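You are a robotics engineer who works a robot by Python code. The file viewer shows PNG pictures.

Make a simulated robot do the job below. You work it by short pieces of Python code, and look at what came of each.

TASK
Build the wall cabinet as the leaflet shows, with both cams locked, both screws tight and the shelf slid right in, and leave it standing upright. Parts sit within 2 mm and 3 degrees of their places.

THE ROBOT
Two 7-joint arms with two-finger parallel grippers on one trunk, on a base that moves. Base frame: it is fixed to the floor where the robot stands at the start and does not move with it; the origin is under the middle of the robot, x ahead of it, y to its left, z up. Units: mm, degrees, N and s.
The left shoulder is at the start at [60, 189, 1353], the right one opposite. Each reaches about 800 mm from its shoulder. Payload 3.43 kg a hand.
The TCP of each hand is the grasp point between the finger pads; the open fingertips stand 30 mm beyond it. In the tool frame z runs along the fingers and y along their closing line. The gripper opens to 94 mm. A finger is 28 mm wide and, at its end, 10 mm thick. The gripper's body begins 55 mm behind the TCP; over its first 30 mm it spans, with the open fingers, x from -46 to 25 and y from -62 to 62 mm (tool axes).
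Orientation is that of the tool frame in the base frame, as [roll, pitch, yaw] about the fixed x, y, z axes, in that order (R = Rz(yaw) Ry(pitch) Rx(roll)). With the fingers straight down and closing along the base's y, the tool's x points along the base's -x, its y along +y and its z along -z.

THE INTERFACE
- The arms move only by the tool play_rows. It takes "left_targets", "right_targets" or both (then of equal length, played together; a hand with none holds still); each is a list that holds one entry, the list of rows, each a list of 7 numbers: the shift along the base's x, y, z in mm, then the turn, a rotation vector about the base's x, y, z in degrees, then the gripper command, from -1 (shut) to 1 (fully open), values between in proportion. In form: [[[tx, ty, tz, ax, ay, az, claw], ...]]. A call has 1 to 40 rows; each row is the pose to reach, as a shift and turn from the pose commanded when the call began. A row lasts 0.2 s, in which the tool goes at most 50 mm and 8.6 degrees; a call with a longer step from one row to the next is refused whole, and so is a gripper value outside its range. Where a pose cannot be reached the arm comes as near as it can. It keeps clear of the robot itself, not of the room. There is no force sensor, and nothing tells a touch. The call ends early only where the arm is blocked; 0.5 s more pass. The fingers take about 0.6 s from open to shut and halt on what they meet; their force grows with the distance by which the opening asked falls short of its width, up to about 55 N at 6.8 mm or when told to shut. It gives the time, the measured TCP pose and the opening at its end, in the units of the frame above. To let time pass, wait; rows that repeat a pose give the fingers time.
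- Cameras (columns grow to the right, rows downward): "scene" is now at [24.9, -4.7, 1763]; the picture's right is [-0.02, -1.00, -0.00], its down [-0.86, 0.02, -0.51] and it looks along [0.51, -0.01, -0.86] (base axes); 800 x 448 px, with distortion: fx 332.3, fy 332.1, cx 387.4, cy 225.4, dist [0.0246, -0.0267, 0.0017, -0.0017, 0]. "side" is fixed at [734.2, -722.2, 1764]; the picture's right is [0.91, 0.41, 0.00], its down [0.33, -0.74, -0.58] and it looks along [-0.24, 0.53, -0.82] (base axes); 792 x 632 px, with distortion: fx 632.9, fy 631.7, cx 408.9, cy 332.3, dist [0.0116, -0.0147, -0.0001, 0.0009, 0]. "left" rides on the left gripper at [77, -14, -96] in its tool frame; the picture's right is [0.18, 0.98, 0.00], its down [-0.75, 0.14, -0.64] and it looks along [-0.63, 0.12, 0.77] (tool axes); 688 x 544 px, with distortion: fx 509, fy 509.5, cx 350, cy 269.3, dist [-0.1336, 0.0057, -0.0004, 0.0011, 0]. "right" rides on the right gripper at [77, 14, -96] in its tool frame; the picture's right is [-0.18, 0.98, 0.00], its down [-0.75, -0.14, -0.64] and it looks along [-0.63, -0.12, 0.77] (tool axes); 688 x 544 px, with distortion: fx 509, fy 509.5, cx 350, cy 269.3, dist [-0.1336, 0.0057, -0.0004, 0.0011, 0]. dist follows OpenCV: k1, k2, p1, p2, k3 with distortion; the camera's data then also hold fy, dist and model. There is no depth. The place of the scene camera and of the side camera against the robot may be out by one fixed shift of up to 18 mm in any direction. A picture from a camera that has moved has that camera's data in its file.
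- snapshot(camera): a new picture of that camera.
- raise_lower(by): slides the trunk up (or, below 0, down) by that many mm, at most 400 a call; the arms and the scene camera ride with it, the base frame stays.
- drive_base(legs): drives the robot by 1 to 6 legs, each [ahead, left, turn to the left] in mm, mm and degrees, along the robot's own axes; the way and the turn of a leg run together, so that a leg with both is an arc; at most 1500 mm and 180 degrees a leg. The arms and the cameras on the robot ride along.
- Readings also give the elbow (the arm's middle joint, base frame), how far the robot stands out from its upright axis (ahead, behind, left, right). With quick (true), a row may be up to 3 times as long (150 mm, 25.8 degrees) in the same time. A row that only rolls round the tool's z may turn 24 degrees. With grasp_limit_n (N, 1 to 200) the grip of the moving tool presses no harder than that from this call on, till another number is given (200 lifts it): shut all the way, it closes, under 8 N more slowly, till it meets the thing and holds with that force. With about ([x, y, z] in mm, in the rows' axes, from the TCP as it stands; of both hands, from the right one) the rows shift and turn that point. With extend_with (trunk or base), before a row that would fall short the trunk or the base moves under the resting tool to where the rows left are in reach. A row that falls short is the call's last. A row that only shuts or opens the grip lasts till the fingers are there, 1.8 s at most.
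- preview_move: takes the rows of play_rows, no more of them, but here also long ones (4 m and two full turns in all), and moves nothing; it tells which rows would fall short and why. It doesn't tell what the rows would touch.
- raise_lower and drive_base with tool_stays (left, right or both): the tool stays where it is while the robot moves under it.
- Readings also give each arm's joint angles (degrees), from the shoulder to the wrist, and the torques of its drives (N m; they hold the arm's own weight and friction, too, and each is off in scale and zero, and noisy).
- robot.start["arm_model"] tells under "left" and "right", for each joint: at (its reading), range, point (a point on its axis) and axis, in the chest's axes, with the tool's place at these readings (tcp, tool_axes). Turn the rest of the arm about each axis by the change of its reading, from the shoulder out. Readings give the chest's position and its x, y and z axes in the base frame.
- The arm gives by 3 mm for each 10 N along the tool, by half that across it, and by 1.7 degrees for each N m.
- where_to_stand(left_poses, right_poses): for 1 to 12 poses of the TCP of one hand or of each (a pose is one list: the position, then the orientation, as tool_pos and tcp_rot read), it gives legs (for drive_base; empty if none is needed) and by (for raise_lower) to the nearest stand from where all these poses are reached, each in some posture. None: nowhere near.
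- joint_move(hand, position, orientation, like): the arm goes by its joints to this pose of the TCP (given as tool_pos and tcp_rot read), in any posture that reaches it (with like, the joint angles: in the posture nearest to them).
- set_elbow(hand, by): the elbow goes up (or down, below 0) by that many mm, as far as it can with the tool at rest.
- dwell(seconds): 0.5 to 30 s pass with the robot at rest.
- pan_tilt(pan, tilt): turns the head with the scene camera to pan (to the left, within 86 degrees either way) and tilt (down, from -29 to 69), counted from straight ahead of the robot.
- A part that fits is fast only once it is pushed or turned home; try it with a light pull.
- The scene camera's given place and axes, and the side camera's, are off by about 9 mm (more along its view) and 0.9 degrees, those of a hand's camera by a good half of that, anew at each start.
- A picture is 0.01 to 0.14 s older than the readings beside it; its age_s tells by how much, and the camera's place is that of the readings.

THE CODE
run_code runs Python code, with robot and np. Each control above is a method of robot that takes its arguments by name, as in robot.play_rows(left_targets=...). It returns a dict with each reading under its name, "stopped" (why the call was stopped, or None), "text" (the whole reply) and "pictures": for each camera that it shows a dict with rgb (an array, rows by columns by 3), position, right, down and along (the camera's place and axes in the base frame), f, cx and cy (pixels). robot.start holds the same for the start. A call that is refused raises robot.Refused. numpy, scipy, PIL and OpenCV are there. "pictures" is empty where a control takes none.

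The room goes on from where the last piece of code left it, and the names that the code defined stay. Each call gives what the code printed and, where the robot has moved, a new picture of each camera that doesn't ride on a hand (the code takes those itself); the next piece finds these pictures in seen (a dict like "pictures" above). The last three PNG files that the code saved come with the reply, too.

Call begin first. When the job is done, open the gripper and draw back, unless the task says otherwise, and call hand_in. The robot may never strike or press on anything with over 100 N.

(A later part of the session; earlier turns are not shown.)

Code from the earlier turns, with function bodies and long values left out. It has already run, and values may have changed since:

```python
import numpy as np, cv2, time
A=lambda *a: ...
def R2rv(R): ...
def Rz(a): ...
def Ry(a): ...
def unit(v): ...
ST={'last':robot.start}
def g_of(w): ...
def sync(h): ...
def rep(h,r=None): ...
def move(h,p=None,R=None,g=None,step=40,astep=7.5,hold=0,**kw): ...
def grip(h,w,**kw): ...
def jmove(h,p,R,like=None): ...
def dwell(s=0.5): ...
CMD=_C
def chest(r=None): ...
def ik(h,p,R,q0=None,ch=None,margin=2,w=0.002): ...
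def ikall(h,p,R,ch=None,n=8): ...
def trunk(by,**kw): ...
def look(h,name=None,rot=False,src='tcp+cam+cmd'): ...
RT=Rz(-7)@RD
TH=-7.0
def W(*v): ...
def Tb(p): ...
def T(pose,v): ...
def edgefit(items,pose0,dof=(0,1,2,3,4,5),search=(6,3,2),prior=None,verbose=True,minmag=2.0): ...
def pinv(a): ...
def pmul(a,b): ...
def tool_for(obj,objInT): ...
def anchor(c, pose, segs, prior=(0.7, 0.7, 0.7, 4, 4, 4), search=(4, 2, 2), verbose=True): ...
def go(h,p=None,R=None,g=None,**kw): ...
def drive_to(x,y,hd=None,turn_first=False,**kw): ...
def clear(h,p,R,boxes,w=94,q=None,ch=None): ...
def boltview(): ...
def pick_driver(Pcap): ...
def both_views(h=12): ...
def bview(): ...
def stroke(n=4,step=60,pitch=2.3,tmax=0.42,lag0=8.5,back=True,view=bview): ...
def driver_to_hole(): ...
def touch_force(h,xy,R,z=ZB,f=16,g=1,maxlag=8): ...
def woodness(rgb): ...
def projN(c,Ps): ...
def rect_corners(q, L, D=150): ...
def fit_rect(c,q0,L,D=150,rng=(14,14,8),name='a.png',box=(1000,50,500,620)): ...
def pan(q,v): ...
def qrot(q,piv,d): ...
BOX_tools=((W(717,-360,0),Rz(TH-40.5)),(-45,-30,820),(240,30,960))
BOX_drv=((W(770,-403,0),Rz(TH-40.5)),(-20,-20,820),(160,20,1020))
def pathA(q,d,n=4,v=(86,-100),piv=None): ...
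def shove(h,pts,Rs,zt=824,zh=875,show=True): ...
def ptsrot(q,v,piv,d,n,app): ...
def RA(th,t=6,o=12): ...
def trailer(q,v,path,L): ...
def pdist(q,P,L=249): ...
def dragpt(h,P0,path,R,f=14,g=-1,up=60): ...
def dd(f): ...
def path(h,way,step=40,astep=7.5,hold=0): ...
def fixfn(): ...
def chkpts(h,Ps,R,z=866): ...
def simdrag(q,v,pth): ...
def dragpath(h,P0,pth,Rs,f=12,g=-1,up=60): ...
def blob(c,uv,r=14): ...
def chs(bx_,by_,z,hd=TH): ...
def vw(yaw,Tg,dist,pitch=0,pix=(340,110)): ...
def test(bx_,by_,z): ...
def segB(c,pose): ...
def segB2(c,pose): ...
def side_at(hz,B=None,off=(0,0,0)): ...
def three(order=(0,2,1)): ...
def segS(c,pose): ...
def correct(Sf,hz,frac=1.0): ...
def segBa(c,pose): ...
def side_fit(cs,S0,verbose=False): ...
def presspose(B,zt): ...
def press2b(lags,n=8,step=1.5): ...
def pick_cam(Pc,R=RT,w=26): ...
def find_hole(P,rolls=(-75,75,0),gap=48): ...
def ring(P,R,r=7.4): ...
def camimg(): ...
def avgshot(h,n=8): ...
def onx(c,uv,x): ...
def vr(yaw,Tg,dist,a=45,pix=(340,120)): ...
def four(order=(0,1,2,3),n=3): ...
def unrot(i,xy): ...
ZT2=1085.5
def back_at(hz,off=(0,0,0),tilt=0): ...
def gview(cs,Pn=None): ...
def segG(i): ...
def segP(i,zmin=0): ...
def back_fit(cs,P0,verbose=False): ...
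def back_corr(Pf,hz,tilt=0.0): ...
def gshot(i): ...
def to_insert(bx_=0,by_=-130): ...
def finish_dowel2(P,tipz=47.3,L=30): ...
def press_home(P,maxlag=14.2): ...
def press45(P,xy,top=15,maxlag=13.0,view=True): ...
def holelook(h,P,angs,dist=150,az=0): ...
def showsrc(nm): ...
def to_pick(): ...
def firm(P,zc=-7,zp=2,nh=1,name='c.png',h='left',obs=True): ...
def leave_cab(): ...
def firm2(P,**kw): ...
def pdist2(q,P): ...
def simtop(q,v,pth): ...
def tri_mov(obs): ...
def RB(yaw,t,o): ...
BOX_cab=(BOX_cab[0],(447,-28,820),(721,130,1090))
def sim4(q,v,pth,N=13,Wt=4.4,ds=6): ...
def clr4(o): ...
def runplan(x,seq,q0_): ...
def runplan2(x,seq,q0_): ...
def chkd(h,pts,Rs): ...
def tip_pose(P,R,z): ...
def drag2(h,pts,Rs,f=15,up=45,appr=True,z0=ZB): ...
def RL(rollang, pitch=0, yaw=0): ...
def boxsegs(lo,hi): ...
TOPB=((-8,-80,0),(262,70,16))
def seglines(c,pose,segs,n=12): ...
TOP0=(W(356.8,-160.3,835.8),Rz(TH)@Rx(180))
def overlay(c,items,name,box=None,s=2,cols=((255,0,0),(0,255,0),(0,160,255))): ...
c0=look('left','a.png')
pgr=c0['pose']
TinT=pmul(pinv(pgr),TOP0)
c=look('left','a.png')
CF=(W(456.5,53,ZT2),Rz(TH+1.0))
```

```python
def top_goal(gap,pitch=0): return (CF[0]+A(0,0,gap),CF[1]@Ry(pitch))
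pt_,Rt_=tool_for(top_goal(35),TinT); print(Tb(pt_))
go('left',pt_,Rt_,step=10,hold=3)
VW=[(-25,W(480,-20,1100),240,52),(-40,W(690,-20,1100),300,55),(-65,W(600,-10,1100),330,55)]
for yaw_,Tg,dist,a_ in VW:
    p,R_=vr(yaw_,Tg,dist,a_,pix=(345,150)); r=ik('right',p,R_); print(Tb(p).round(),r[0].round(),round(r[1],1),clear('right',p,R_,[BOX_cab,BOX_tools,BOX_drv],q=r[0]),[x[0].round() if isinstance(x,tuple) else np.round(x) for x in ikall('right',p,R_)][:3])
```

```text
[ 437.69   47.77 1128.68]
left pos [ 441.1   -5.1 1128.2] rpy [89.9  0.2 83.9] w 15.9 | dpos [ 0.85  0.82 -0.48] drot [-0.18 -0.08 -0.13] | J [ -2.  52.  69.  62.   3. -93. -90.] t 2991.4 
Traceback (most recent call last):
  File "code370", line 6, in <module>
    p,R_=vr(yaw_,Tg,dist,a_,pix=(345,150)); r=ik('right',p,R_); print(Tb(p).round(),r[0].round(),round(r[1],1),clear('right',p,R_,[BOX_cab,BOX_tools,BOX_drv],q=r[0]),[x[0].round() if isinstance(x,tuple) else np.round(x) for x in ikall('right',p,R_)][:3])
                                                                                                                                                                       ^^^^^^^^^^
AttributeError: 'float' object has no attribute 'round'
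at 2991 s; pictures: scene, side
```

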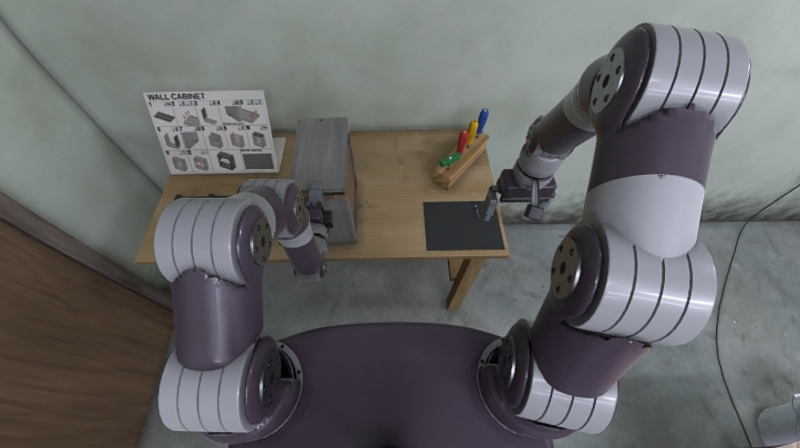

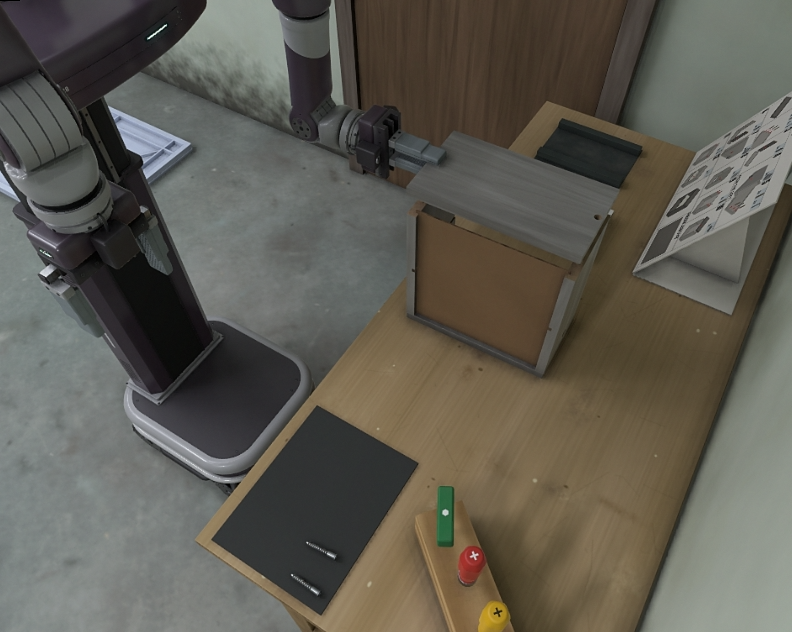

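```python
VW=[(-25,W(480,-20,1100),240,52),(-40,W(690,-20,1100),300,55),(-65,W(600,-10,1100),330,55)]
for yaw_,Tg,dist,a_ in VW:
    p,R_=vr(yaw_,Tg,dist,a_,pix=(345,150)); print(Tb(p).round(),Tb(p+R_@A(77,14,-96)).round(),clear('right',p,R_,[BOX_cab,BOX_tools,BOX_drv])); print('  ',ikall('right',p,R_))
print(ST['last']['right_joint angles'])
```

```text
[ 425. -134. 1143.] [ 360. -240. 1142.] [91, 310, 367]
   [(0.0, array([  -7.,   31.,   68.,   51.,   95.,   43., -142.])), (0.0, array([ -7.,  54.,  19.,  92., -71., -46.,  18.])), (0.0, array([ -7.,  58.,  10.,  97., -70., -46.,  17.])), (0.0, array([ -7.,  63.,   2., 103., -69., -46.,  16.])), (0.0, array([ -7.,  60.,   8.,  99., -69., -46.,  16.])), (0.0, array([ -7.,  47.,  33.,  82., -73., -45.,  22.])), (36.6, array([ -9.,  70., -12., 119., 133.,  52., 170.])), (193.6, array([127., 153.,  61.,  88., -33., -77., 170.]))]
[ 564. -159. 1146.] [ 474. -245. 1138.] [85, 221, 256]
   [(0.0, array([  -4.,   60.,   33.,   47.,   97.,   36., -130.])), (0.0, array([ -4.,  71.,   7.,  68., -76., -37.,  41.])), (0.0, array([ -4.,  74.,  -0.,  73., -75., -38.,  40.])), (0.0, array([ -4.,  76.,  -5.,  76., -74., -38.,  40.])), (0.0, array([ -4.,  74.,  -1.,  74., -75., -38.,  40.])), (0.0, array([ -4.,  66.,  18.,  61., -78., -37.,  44.])), (60.9, array([-11.,  76., -12.,  95., 153.,  38., 170.])), (288.7, array([127., 153.,  76.,  65., -46., -73., 170.]))]
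[ 399.  -93. 1150.] [ 282. -132. 1142.] [63, 352, 415]
   [(0.0, array([-30.,  36.,  46.,  91.,   5., -48.,  -1.])), (0.0, array([-30.,  41.,  36.,  98.,   5., -51.,  -0.])), (0.0, array([-30.,  50.,  21., 108.,   4., -54.,  -0.])), (0.0, array([-30.,  28.,  60.,  80.,   5., -43.,  -1.])), (0.0, array([-30.,  50.,  21., 108.,   4., -54.,  -0.])), (0.0, array([-30.,  50.,  21., 108.,   4., -54.,  -0.])), (0.0, array([-30.,  34.,  49.,  89.,   5., -47.,  -1.])), (93.1, array([127., 139.,  93.,  45., 125.,  53.,  53.]))]
[13.1, 20.3, 24.7, 104.6, -0.5, 30.3, -12.7]
at 2991 s; pictures: none, as the robot has not moved
```

```python
p,R_=vr(*VW[0],pix=(345,150))
jmove('right',W(380,-340,1200),R_,like=[10,45,19,100,-71,-46,18]); rep('right'); sync('right'); CMD['left'][2]=-1
def views(VW,pix=(345,150),n=4):
    out=[]
    for v in VW:
        p,R_=vr(*v,pix=pix); go('right',p,R_,g=1,hold=4,quiet=True); out.append(avgshot('right',n))
    return out
VS=views(VW); cl=avgshot('left',4)
CABS=boxsegs((-8,-79,-250),(8,69,0))+boxsegs((246,-79,-250),(262,69,0))
TP=pmul(cl['pose'],TinT)
for c,nm in zip(VS,'abc'): overlay(c,[(TP,boxsegs(*TOPB)),(CF,CABS)],nm+'.png',(0,0,688,400),2)
```

```text
right pos [ 336.3 -383.4 1200.1] rpy [ 179.6   52.  -122.1] w 93.8 | dpos [0.57 0.38 0.1 ] drot [0.13 0.21 0.22] | J [  25.   48.   11.  104. -102.  -54.   20.] t 2993.9 
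right pos [ 336.3 -383.4 1200.1] rpy [ 179.6   52.  -122.1] w 93.8 | dpos [0.57 0.38 0.1 ] drot [0.13 0.21 0.22] | J [  25.   48.   11.  104. -102.  -54.   20.] t 2993.9
at 3001 s; pictures: scene, side, a.png, b.png, c.png
```

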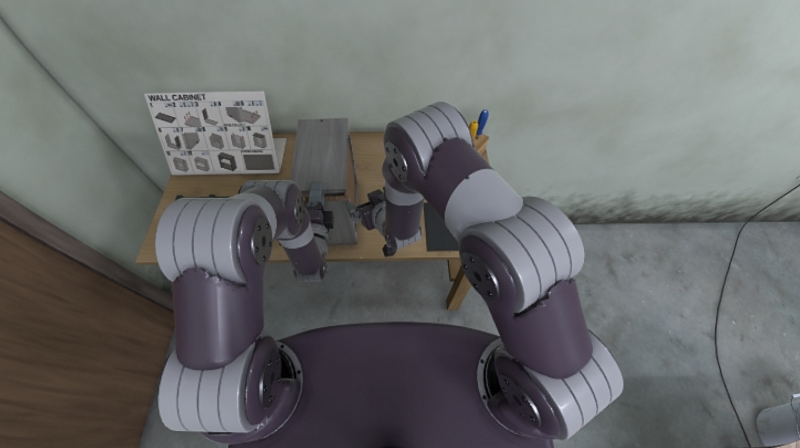

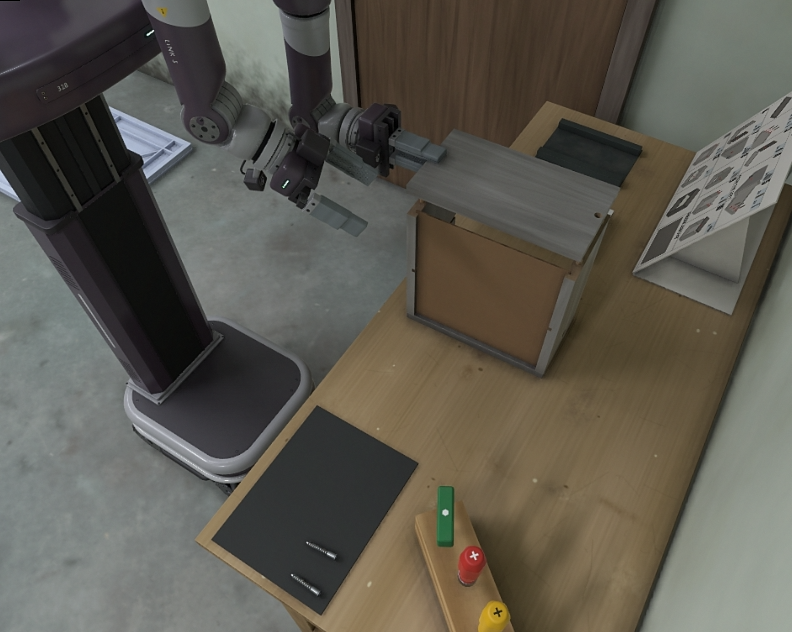

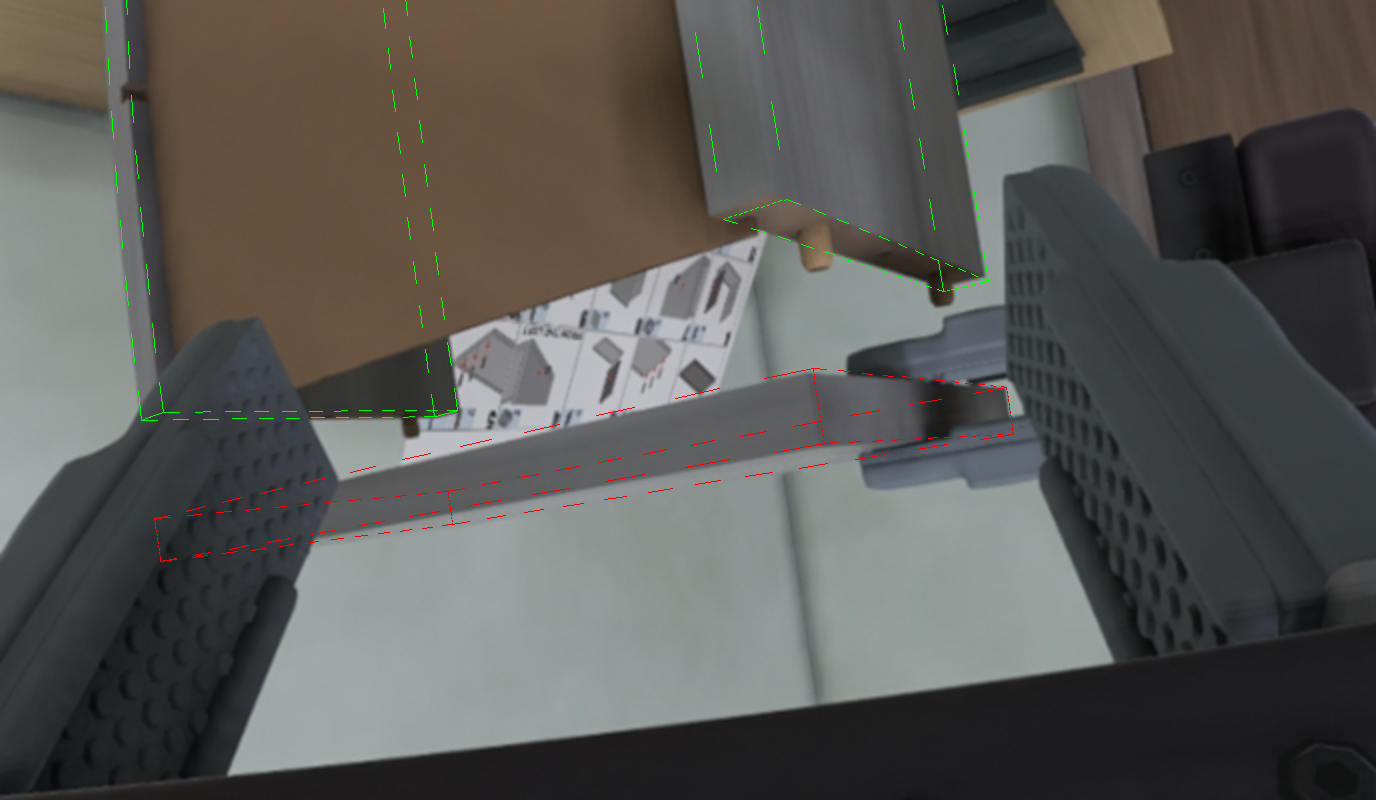

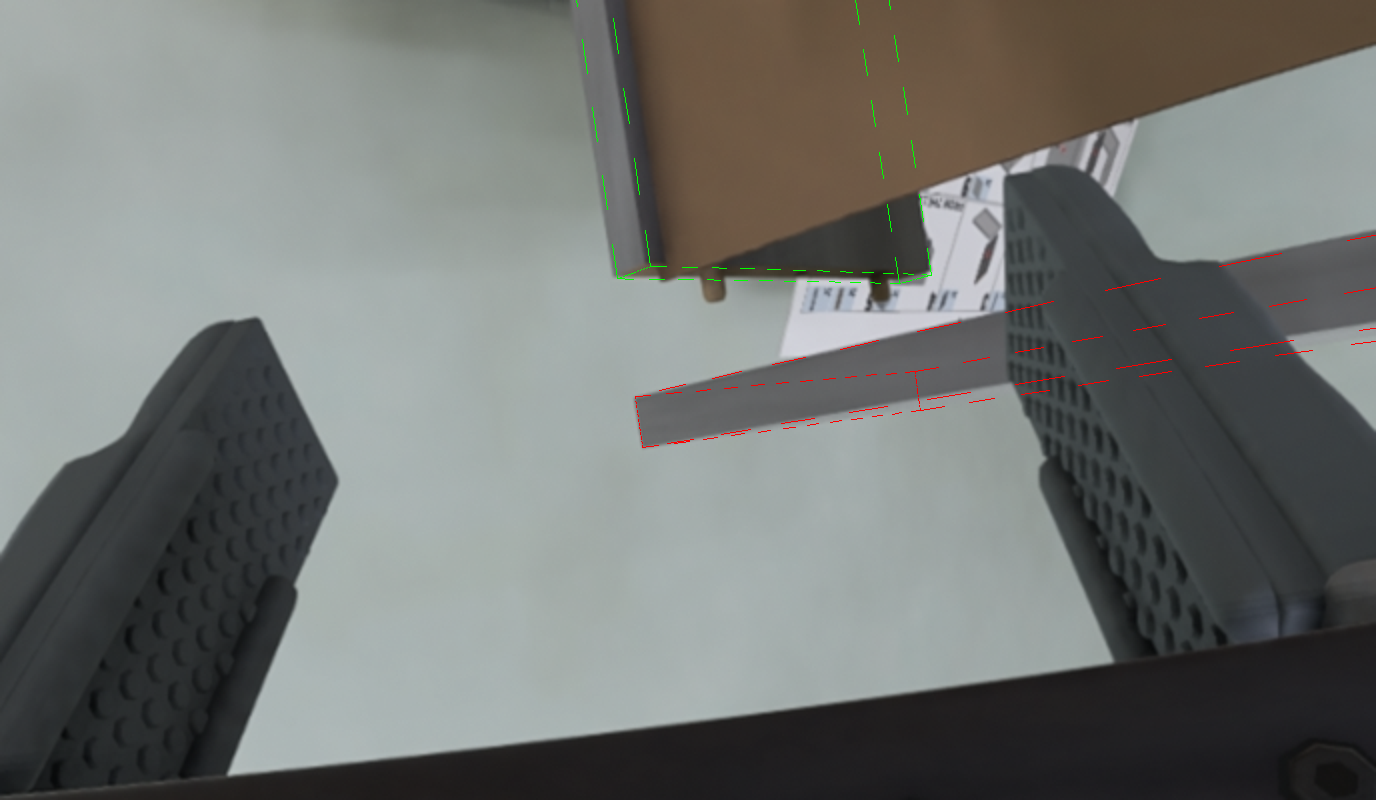

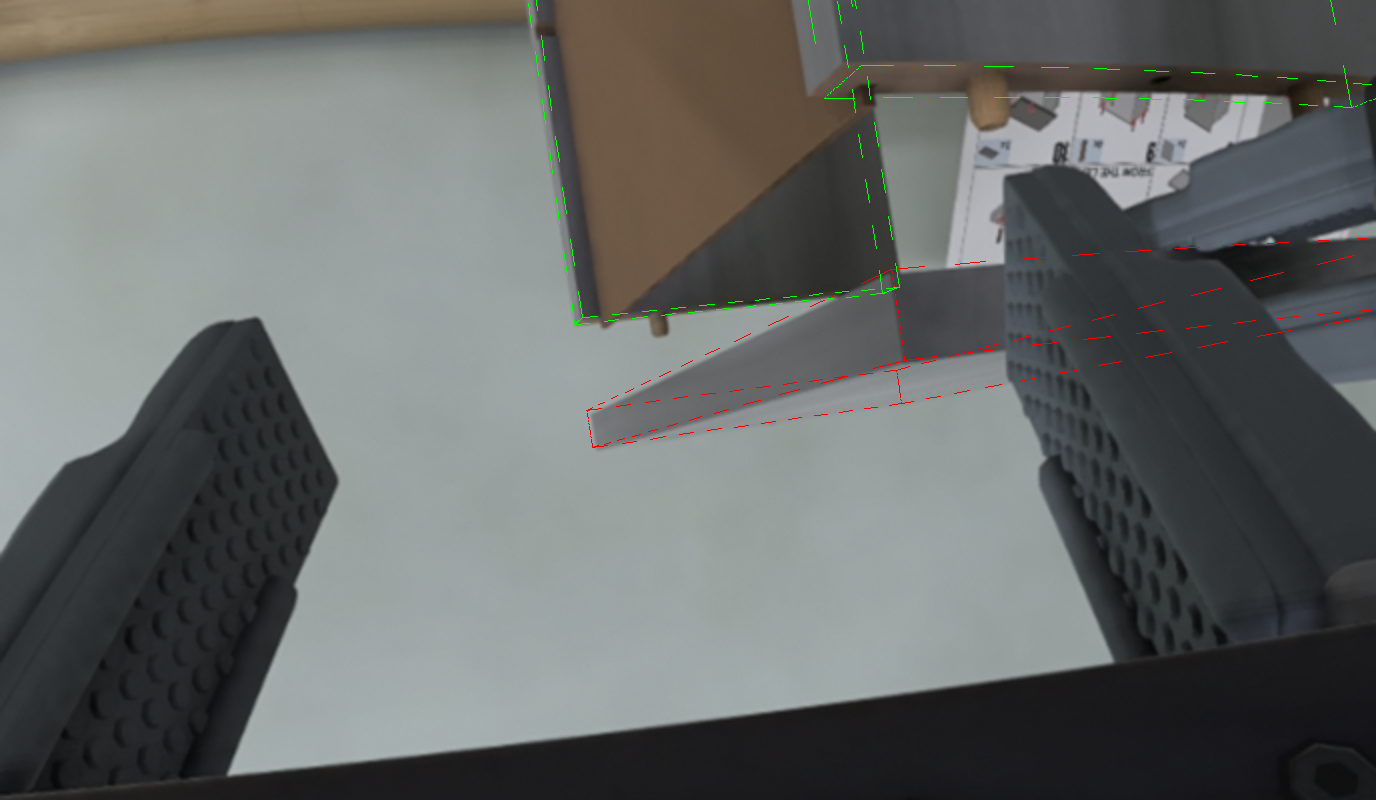

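```python
def hit_box(O,P,pose,lo,hi,infl):
    o=pose[1].T@(O-pose[0]); p=(P-pose[0])@pose[1]; d=p-o; lo=A(lo)-infl; hi=A(hi)+infl
    with np.errstate(divide='ignore',invalid='ignore'):
        t1=(lo-o)/d; t2=(hi-o)/d
    tn=np.nanmax(np.minimum(t1,t2),1); tf=np.nanmin(np.maximum(t1,t2),1)
    return (tn<tf)&(tn<0.999)&(tf>0)
def fingerboxes(pose,w):
    return [(pose,(-14,w/2-1,3),(14,w/2+10,30)),(pose,(-14,-w/2-10,3),(14,-w/2+1,30)),(pose,(-15,w/2-2,-60),(15,w/2+16,3)),(pose,(-15,-w/2-16,-60),(15,-w/2+2,3)),(pose,(-46,-62,-110),(25,62,-55))]
def vis(c,pose,segs,own,others,L=8,maxd=600):
    out=[]
    for a,b in segs:
        a,b=A(a).astype(float),A(b).astype(float); n=max(1,int(np.linalg.norm(b-a)/2)); ts=np.linspace(0.04 if n<10 else 1.5/(2*n),0.96 if n<10 else 1-1.5/(2*n),n+1); Pm=a+(b-a)*ts[:,None]; P=pose[0]+Pm@pose[1].T
        v=P-c['position']; okk=(v@c['along']>0.72*np.linalg.norm(v,axis=1))&(np.linalg.norm(v,axis=1)<maxd)
        for (ps,lo,hi) in own: okk&=~hit_box(c['position'],P,ps,lo,hi,-0.05)
        for (ps,lo,hi) in others: okk&=~hit_box(c['position'],P,ps,lo,hi,1.5)
        i=0
        while i<=n:
            if okk[i]:
                j=i
                while j<n and okk[j+1]: j+=1
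                if j>i: out.append((Pm[i],Pm[j]))
                i=j+1
            else: i+=1
    return out
SY=(-79,69)
def cabboxes(F): return [(F,(-8,SY[0],-250),(8,SY[1],0)),(F,(246,SY[0],-250),(262,SY[1],0)),(F,(2.6,-71.3,-254),(251.4,-68.3,4))]
def dowsil(c,F,z0=1.5,z1=6.5):
    o=F[1].T@(c['position']-F[0]); S=[]
    for x in (0,254):
        for y in (-45,45):
            d=unit([x-o[0],y-o[1],0]); n=A(-d[1],d[0],0)
            for s_ in (1,-1): S.append((A(x,y,z0)+n*3.9*s_,A(x,y,z1)+n*3.9*s_))
    return S
def camocc(c,lp,wl=16):
    return (fingerboxes(c['pose'],94) if c['hand']=='right' else [])+fingerboxes(lp,wl)
def cab_segs(c,F,TPp,lp,dow=True,edges=True):
    own=cabboxes(F); oth=[(TPp,)+TOPB]+camocc(c,lp); S=[]
    if edges:
        E=boxsegs((-8,SY[0],-100),(8,SY[1],0))+boxsegs((246,SY[0],-100),(262,SY[1],0)); S+=[e for e in E if max(e[0][2],e[1][2])>-1]
    if dow: S+=dowsil(c,F)
    return vis(c,F,S,own,oth)
def top_segs(c,F,TPp,lp): return vis(c,TPp,boxsegs(*TOPB),[(TPp,)+TOPB],cabboxes(F)+camocc(c,lp))
lp=cl['pose']; F=(CF[0]+W(2,-1,0),CF[1])
for it in range(2): F=edgefit([(c,cab_segs(c,F,TP,lp)) for c in VS+[cl]],F,dof=(0,1,2,5),search=(8,4,2) if it==0 else (4,2,2))
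print(Tb(F[0]),R2rv(F[1])-A(0,0,TH))
VA=[anchor(c,F,cab_segs(c,F,TP,lp)) for c in VS+[cl]]
for c,nm in zip([VA[0],VA[2],VA[3]],'abc'): overlay(c,[(TP,top_segs(c,F,TP,lp)),(F,cab_segs(c,F,TP,lp))],nm+'.png',(130,0,600,300),3)
```

```text
fit dx [-0.59 -1.46 -1.51  0.    0.    0.62]
   [(0, 5, 1.0, 1.0), (1, 5, 0.3, 0.3), (2, 54, -0.3, 0.3), (3, 2, -0.4, 0.4), (4, 45, -0.0, 0.2), (5, 11, -0.0, 0.0), (6, 30, 0.2, 0.2), (7, 18, -0.1, 0.2), (8, 4, 1.8, 1.8), (9, 9, -1.5, 1.5), (10, 14, -1.5, 1.5), (11, 30, 0.4, 0.4), (12, 13, 1.1, 1.1), (13, 32, 0.1, 0.1), (14, 1, 0.7, 0.7), (15, 1, 0.7, 0.7), (16, 1, 0.5, 0.5), (17, 1, 0.5, 0.5), (18, 1, 0.6, 0.6), (19, 1, 1.1, 1.1)]
   [(0, 4, 0.3, 0.3), (1, 5, 0.0, 0.0), (2, 2, 0.2, 0.2), (3, 40, 0.0, 0.5), (4, 6, -0.5, 0.5), (5, 47, 0.0, 0.2), (6, 30, -0.4, 0.4), (7, 10, 0.4, 0.4), (8, 32, -0.7, 0.7), (9, 1, 0.6, 0.6), (10, 1, 0.6, 0.6), (11, 1, -0.2, 0.2), (12, 1, 0.6, 0.6)]
   [(0, 5, 0.6, 0.6), (1, 43, 0.2, 0.3), (2, 2, -0.0, 0.0), (3, 42, 0.5, 0.5), (4, 3, 0.1, 0.1), (5, 6, 0.1, 0.1), (6, 5, -0.2, 0.2), (7, 2, -1.5, 1.5), (8, 4, -1.7, 1.7), (9, 3, -1.5, 1.5), (10, 34, -1.0, 1.0), (11, 38, -0.1, 0.1), (12, 24, 1.1, 1.1), (13, 29, -0.1, 0.1), (14, 1, -0.2, 0.2), (15, 1, 1.6, 1.6), (16, 1, 0.9, 0.9), (17, 1, 0.9, 0.9)]
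   [(0, 36, -0.3, 0.3), (1, 38, 0.5, 0.5), (3, 19, 0.0, 0.2), (4, 15, 1.8, 1.8), (8, 1, 2.0, 2.0), (11, 1, -0.8, 0.8), (12, 1, -0.8, 0.8)]
fit dx [-0.01 -0.02 -0.    0.    0.    0.  ]
   [(0, 5, 1.0, 1.0), (1, 4, 0.3, 0.3), (2, 54, -0.3, 0.3), (3, 2, -0.4, 0.4), (4, 47, -0.0, 0.3), (5, 11, -0.0, 0.0), (6, 29, 0.3, 0.3), (7, 18, -0.1, 0.2), (8, 4, 1.8, 1.8), (9, 8, -1.5, 1.5), (10, 14, -1.5, 1.5), (11, 30, 0.3, 0.3), (12, 13, 1.0, 1.0), (13, 32, 0.3, 0.3), (14, 1, 0.7, 0.7), (15, 1, 0.7, 0.7), (16, 1, 0.5, 0.5), (17, 1, 0.5, 0.5), (18, 1, 0.5, 0.5), (19, 1, 1.0, 1.0)]
   [(0, 4, 0.3, 0.3), (1, 5, 0.0, 0.0), (2, 2, 0.2, 0.2), (3, 40, -0.0, 0.5), (4, 5, -0.5, 0.5), (5, 47, -0.0, 0.2), (6, 30, -0.5, 0.5), (7, 10, 0.4, 0.4), (8, 32, -0.7, 0.7), (9, 1, 0.8, 0.8), (10, 1, 0.8, 0.8), (11, 1, -0.2, 0.2), (12, 1, 0.5, 0.5)]
   [(0, 5, 0.5, 0.5), (1, 43, 0.2, 0.2), (2, 2, -0.0, 0.0), (3, 44, 0.5, 0.5), (4, 3, 0.3, 0.3), (5, 6, 0.1, 0.1), (6, 5, -0.2, 0.2), (7, 2, -1.5, 1.5), (8, 5, -1.8, 1.8), (9, 3, -1.5, 1.5), (10, 36, -1.0, 1.0), (11, 38, -0.1, 0.1), (12, 27, 1.0, 1.0), (13, 30, -0.2, 0.2), (14, 1, -0.2, 0.2), (15, 1, 1.5, 1.5), (16, 1, 0.8, 0.8), (17, 1, 0.8, 0.8)]
   [(0, 35, -0.3, 0.3), (1, 38, 0.4, 0.5), (3, 19, -0.0, 0.2), (4, 15, 1.7, 1.7), (11, 1, -0.7, 0.7), (12, 1, -1.0, 1.0)]
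[ 457.93   50.51 1083.99] [0.   0.   1.62]
fit dx [-0.44 -0.17  0.44 -0.1  -0.39  0.14]
   [(0, 5, 0.2, 0.2), (1, 4, -0.0, 0.0), (2, 53, -0.2, 0.2), (3, 2, 0.2, 0.2), (4, 47, 0.3, 0.3), (5, 12, -0.0, 0.0), (6, 29, -0.0, 0.0), (7, 18, -0.0, 0.0), (8, 5, 0.0, 0.0), (9, 6, -0.6, 0.6), (10, 20, -0.0, 0.1), (11, 30, -0.0, 0.0), (12, 13, 0.7, 0.7), (13, 32, -0.0, 0.0), (14, 1, 0.5, 0.5), (15, 1, 0.5, 0.5), (16, 1, -0.2, 0.2), (17, 1, 0.0, 0.0), (18, 1, 0.2, 0.2), (19, 1, 0.5, 0.5)]
fit dx [-1.45 -1.39 -0.38 -0.24 -0.16 -0.02]
   [(0, 4, 0.5, 0.5), (1, 5, 0.0, 0.0), (2, 2, 0.5, 0.5), (3, 40, -0.2, 0.3), (4, 5, 0.0, 0.0), (5, 47, 0.0, 0.2), (6, 30, 0.0, 0.0), (7, 11, 0.1, 0.2), (8, 32, 0.0, 0.0), (9, 1, 0.6, 0.6), (10, 1, 0.8, 0.8), (11, 1, -0.7, 0.7), (12, 1, 0.1, 0.1)]
fit dx [-3.62 -1.53  1.08 -0.24 -0.13  0.2 ]
   [(0, 5, 0.0, 0.0), (1, 43, -0.3, 0.3), (2, 2, 0.2, 0.2), (3, 44, 0.2, 0.2), (4, 3, -0.3, 0.3), (5, 6, -0.0, 0.0), (6, 3, -1.0, 1.0), (7, 2, -0.4, 0.4), (8, 2, -0.6, 0.6), (9, 3, -0.3, 0.3), (10, 36, -0.0, 0.2), (11, 38, 0.0, 0.0), (12, 27, -0.0, 0.0), (13, 38, 0.0, 0.0), (14, 1, 0.5, 0.5), (15, 1, -0.0, 0.0), (16, 1, 0.5, 0.5), (17, 1, 0.5, 0.5)]
fit dx [ 1.56 -0.35 -0.46  0.22  0.18 -0.16]
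   [(0, 35, 0.0, 0.2), (1, 38, 0.3, 0.3), (3, 19, -1.5, 1.5), (4, 19, 0.3, 0.3), (7, 1, 0.2, 0.2), (8, 1, -0.3, 0.3), (11, 1, -0.0, 0.0), (12, 1, -0.0, 0.0)]
at 3001 s; pictures: a.png, b.png, c.png
```

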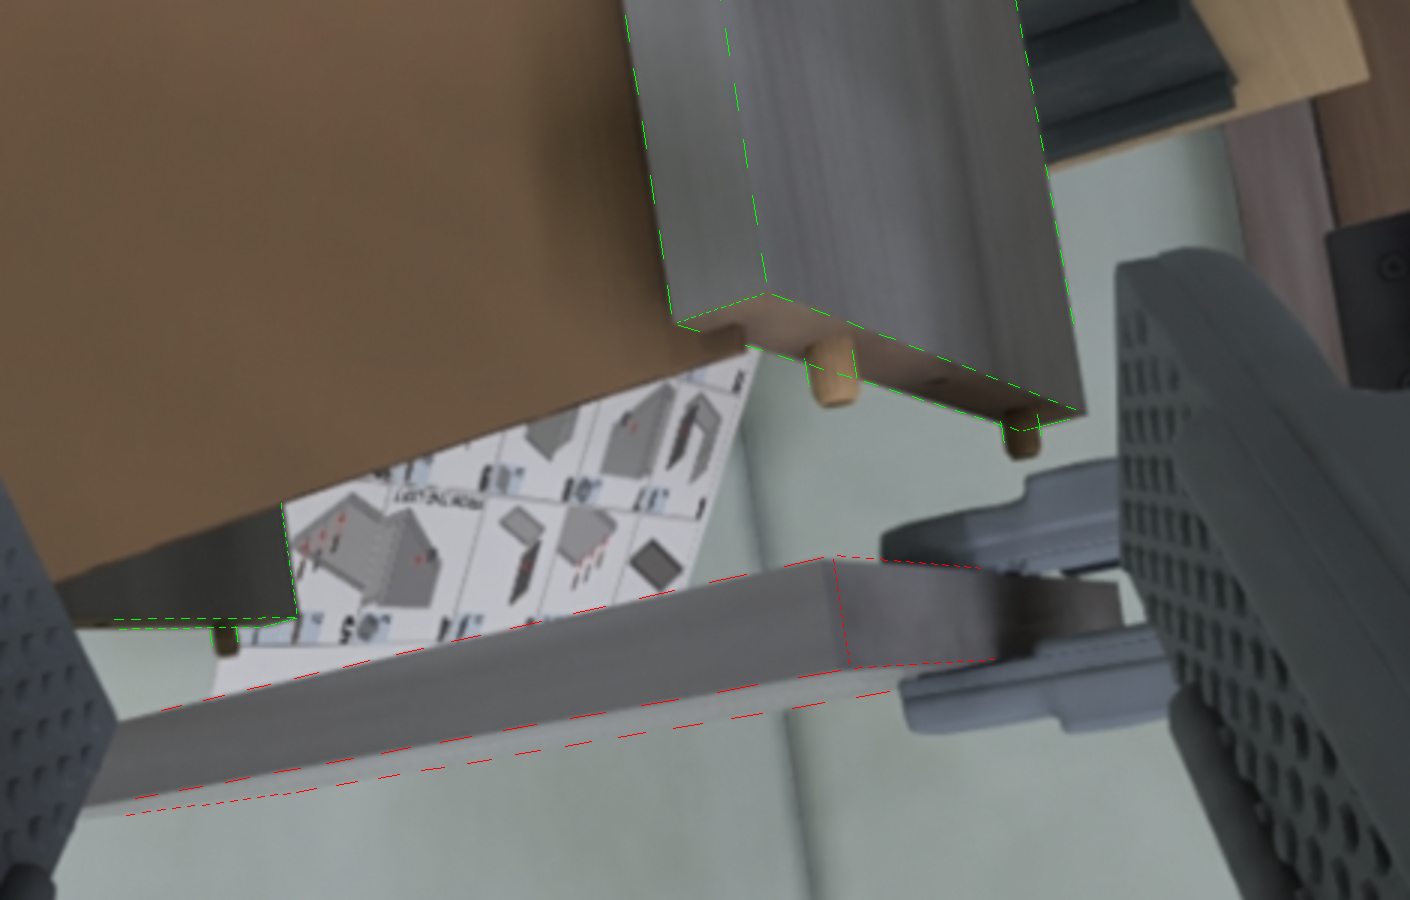

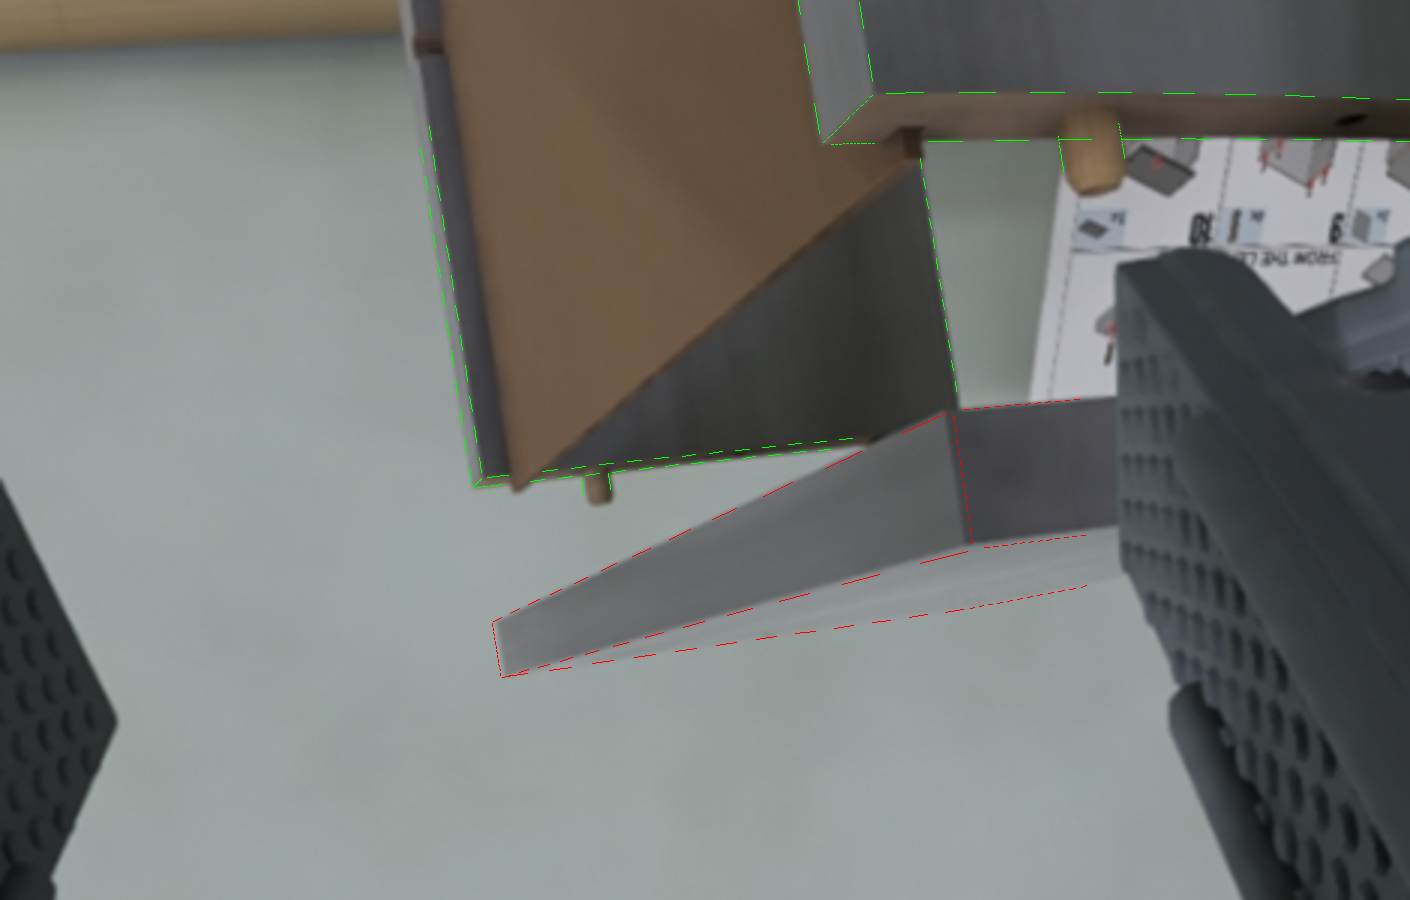

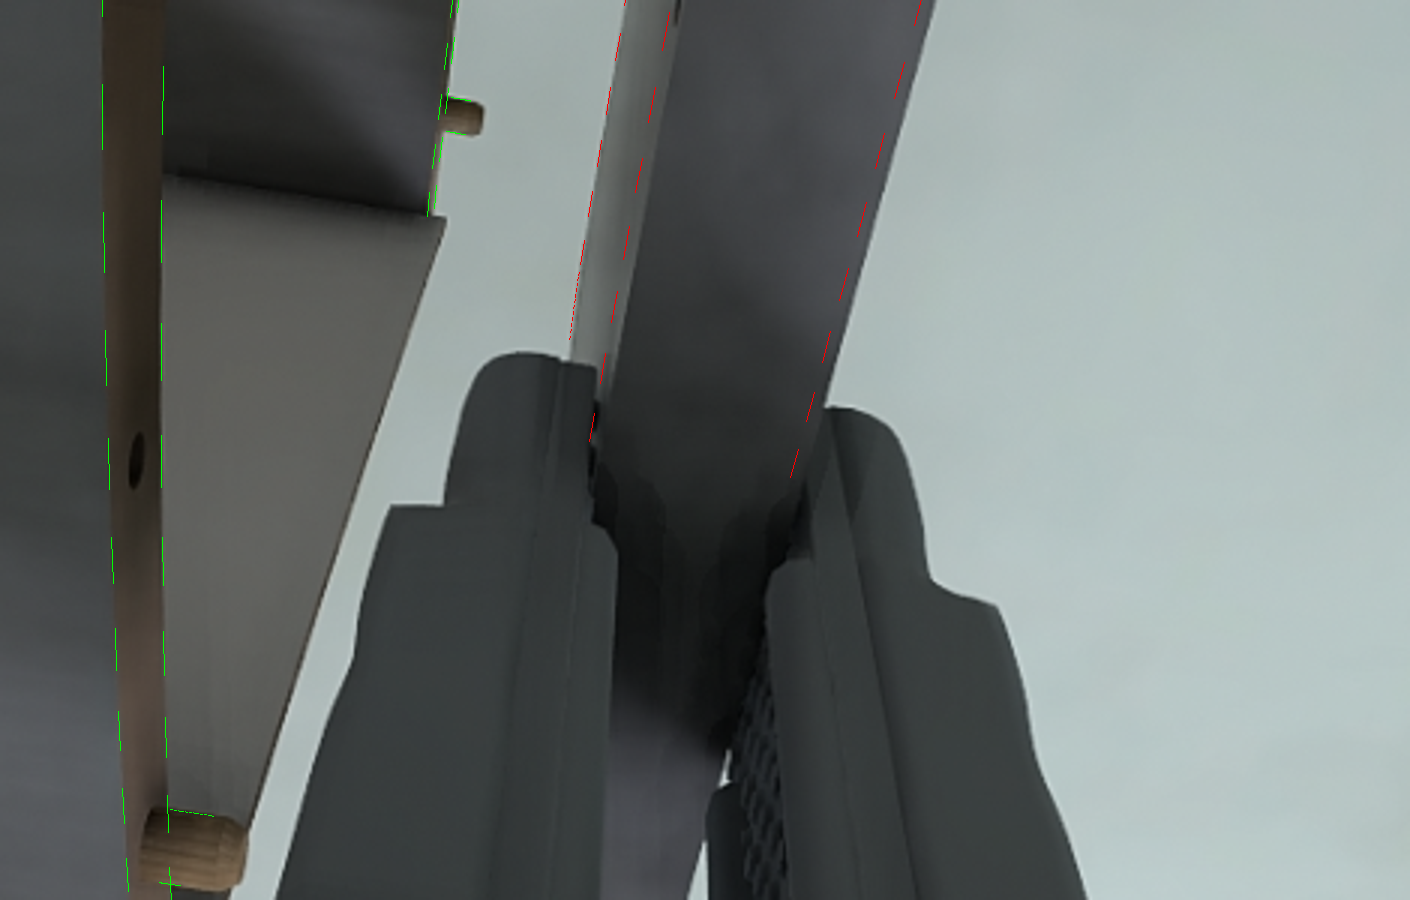

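```python
def relrep(F,TPp):
    D=pmul(pinv(F),TPp); o=[(T(D,A(x,y,0.))-A(x,y,0.)).round(2) for x,y in ((0,-45),(0,45),(254,-45),(254,45))]
    print('nb',o[0],'nf',o[1],'fb',o[2],'ff',o[3],'rot',R2rv(D[1]).round(2)); return D
def fit_all(VS,F,TPp,lp,verbose=False,refitF=True):
    if refitF: F=edgefit([(c,cab_segs(c,F,TPp,lp)) for c in VS],F,dof=(0,1,2,5),search=(5,3,2),verbose=False)
    VA=[anchor(c,F,cab_segs(c,F,TPp,lp),verbose=verbose) for c in VS]
    for it in range(2): TPp=edgefit([(c,top_segs(c,F,TPp,lp)) for c in VA],TPp,search=(5,3,2) if it==0 else (2,2),verbose=verbose and it==1)
    return F,TPp,VA
for SY in ((-79,69),(-79.5,69.5),(-80,70)):
    F2,TP2,VA=fit_all(VS,F,TP,lp,verbose=(SY[1]==70)); print(SY,Tb(F2[0]).round(1),R2rv(F2[1])[2]-TH); relrep(F2,TP2)
for c,nm in zip(VA,'abc'): overlay(c,[(TP2,top_segs(c,F2,TP2,lp)),(F2,cab_segs(c,F2,TP2,lp))],nm+'.png',(250,20,550,250),5)
```

```text
(-79, 69) [ 457.9   50.5 1084. ] 1.6306403533790474
nb [-2.02  1.52 38.38] nf [-3.11  1.51 38.36] fb [-2.04  4.6  37.44] ff [-3.13  4.59 37.42] rot [-0.02  0.21  0.69]
(-79.5, 69.5) [ 458.1   51.2 1083.9] 1.599236681713652
nb [-1.15  2.6  38.38] nf [-1.7   2.6  38.32] fb [-1.15  4.17 37.7 ] ff [-1.71  4.16 37.64] rot [-0.04  0.15  0.35]
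fit dx [-0.19  0.35  0.19 -0.13 -0.44  0.09]
   [(0, 5, 0.3, 0.3), (1, 4, -0.1, 0.1), (2, 54, -0.1, 0.2), (3, 2, 0.0, 0.0), (4, 45, 0.3, 0.3), (5, 12, 0.0, 0.1), (6, 29, -0.0, 0.0), (7, 18, -0.1, 0.1), (8, 5, -0.1, 0.1), (9, 7, -0.7, 0.7), (10, 21, 0.0, 0.2), (11, 30, -0.0, 0.0), (12, 13, -0.3, 0.3), (13, 32, -0.0, 0.0), (14, 1, 0.0, 0.0), (15, 1, -0.2, 0.2), (16, 1, -0.0, 0.0), (17, 1, 0.2, 0.2), (18, 1, -0.3, 0.3), (19, 1, 0.2, 0.2)]
fit dx [-0.14  0.18 -0.36 -0.3  -0.09 -0.08]
   [(0, 4, 0.5, 0.5), (1, 5, -0.0, 0.0), (2, 2, 0.7, 0.7), (3, 42, -0.0, 0.3), (4, 6, 0.0, 0.0), (5, 48, -0.0, 0.2), (6, 30, -0.0, 0.0), (7, 11, -0.0, 0.5), (8, 32, -0.0, 0.0), (9, 1, -0.0, 0.0), (10, 1, -0.0, 0.0), (11, 1, -0.5, 0.5), (12, 1, 0.2, 0.2)]
fit dx [ 0.33  0.21 -0.45 -0.31 -0.35  0.02]
   [(0, 5, 0.2, 0.2), (1, 43, -0.3, 0.3), (2, 2, 0.3, 0.3), (3, 44, 0.1, 0.2), (4, 3, -0.1, 0.1), (5, 6, -0.0, 0.0), (6, 3, -1.0, 1.2), (7, 2, -0.4, 0.4), (8, 2, -0.9, 0.9), (9, 3, -0.2, 0.2), (10, 36, -0.0, 0.0), (11, 38, 0.0, 0.0), (12, 27, -0.0, 0.0), (13, 38, 0.0, 0.0), (14, 1, 0.4, 0.4), (15, 1, -0.3, 0.3), (16, 1, -0.2, 0.2), (17, 1, 0.0, 0.0)]
fit dx [ 0.02  0.01  0.    0.    0.   -0.  ]
   [(0, 58, -0.0, 0.0), (1, 63, -0.0, 0.0), (2, 44, -0.3, 0.3), (3, 22, 0.3, 0.3), (4, 20, 0.0, 0.4), (5, 26, -0.0, 0.0), (6, 5, -0.3, 0.3)]
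   [(1, 48, -0.7, 0.7), (3, 47, -0.5, 0.5), (4, 1, -1.8, 1.8), (5, 1, -0.5, 0.5), (6, 40, 0.5, 0.5)]
   [(0, 106, -0.0, 0.0), (1, 106, 0.5, 0.5), (2, 24, 0.2, 0.2), (3, 6, -0.1, 0.1), (4, 5, -0.2, 0.2), (5, 55, -0.3, 0.5), (6, 5, 0.0, 0.0)]
(-80, 70) [ 458.3   51.8 1083.9] 1.5346589542827536
nb [-1.17  2.19 38.69] nf [-1.85  2.18 38.69] fb [-1.18  4.13 37.8 ] ff [-1.86  4.12 37.79] rot [-0.    0.2   0.44]
at 3001 s; pictures: a.png, b.png, c.png
```

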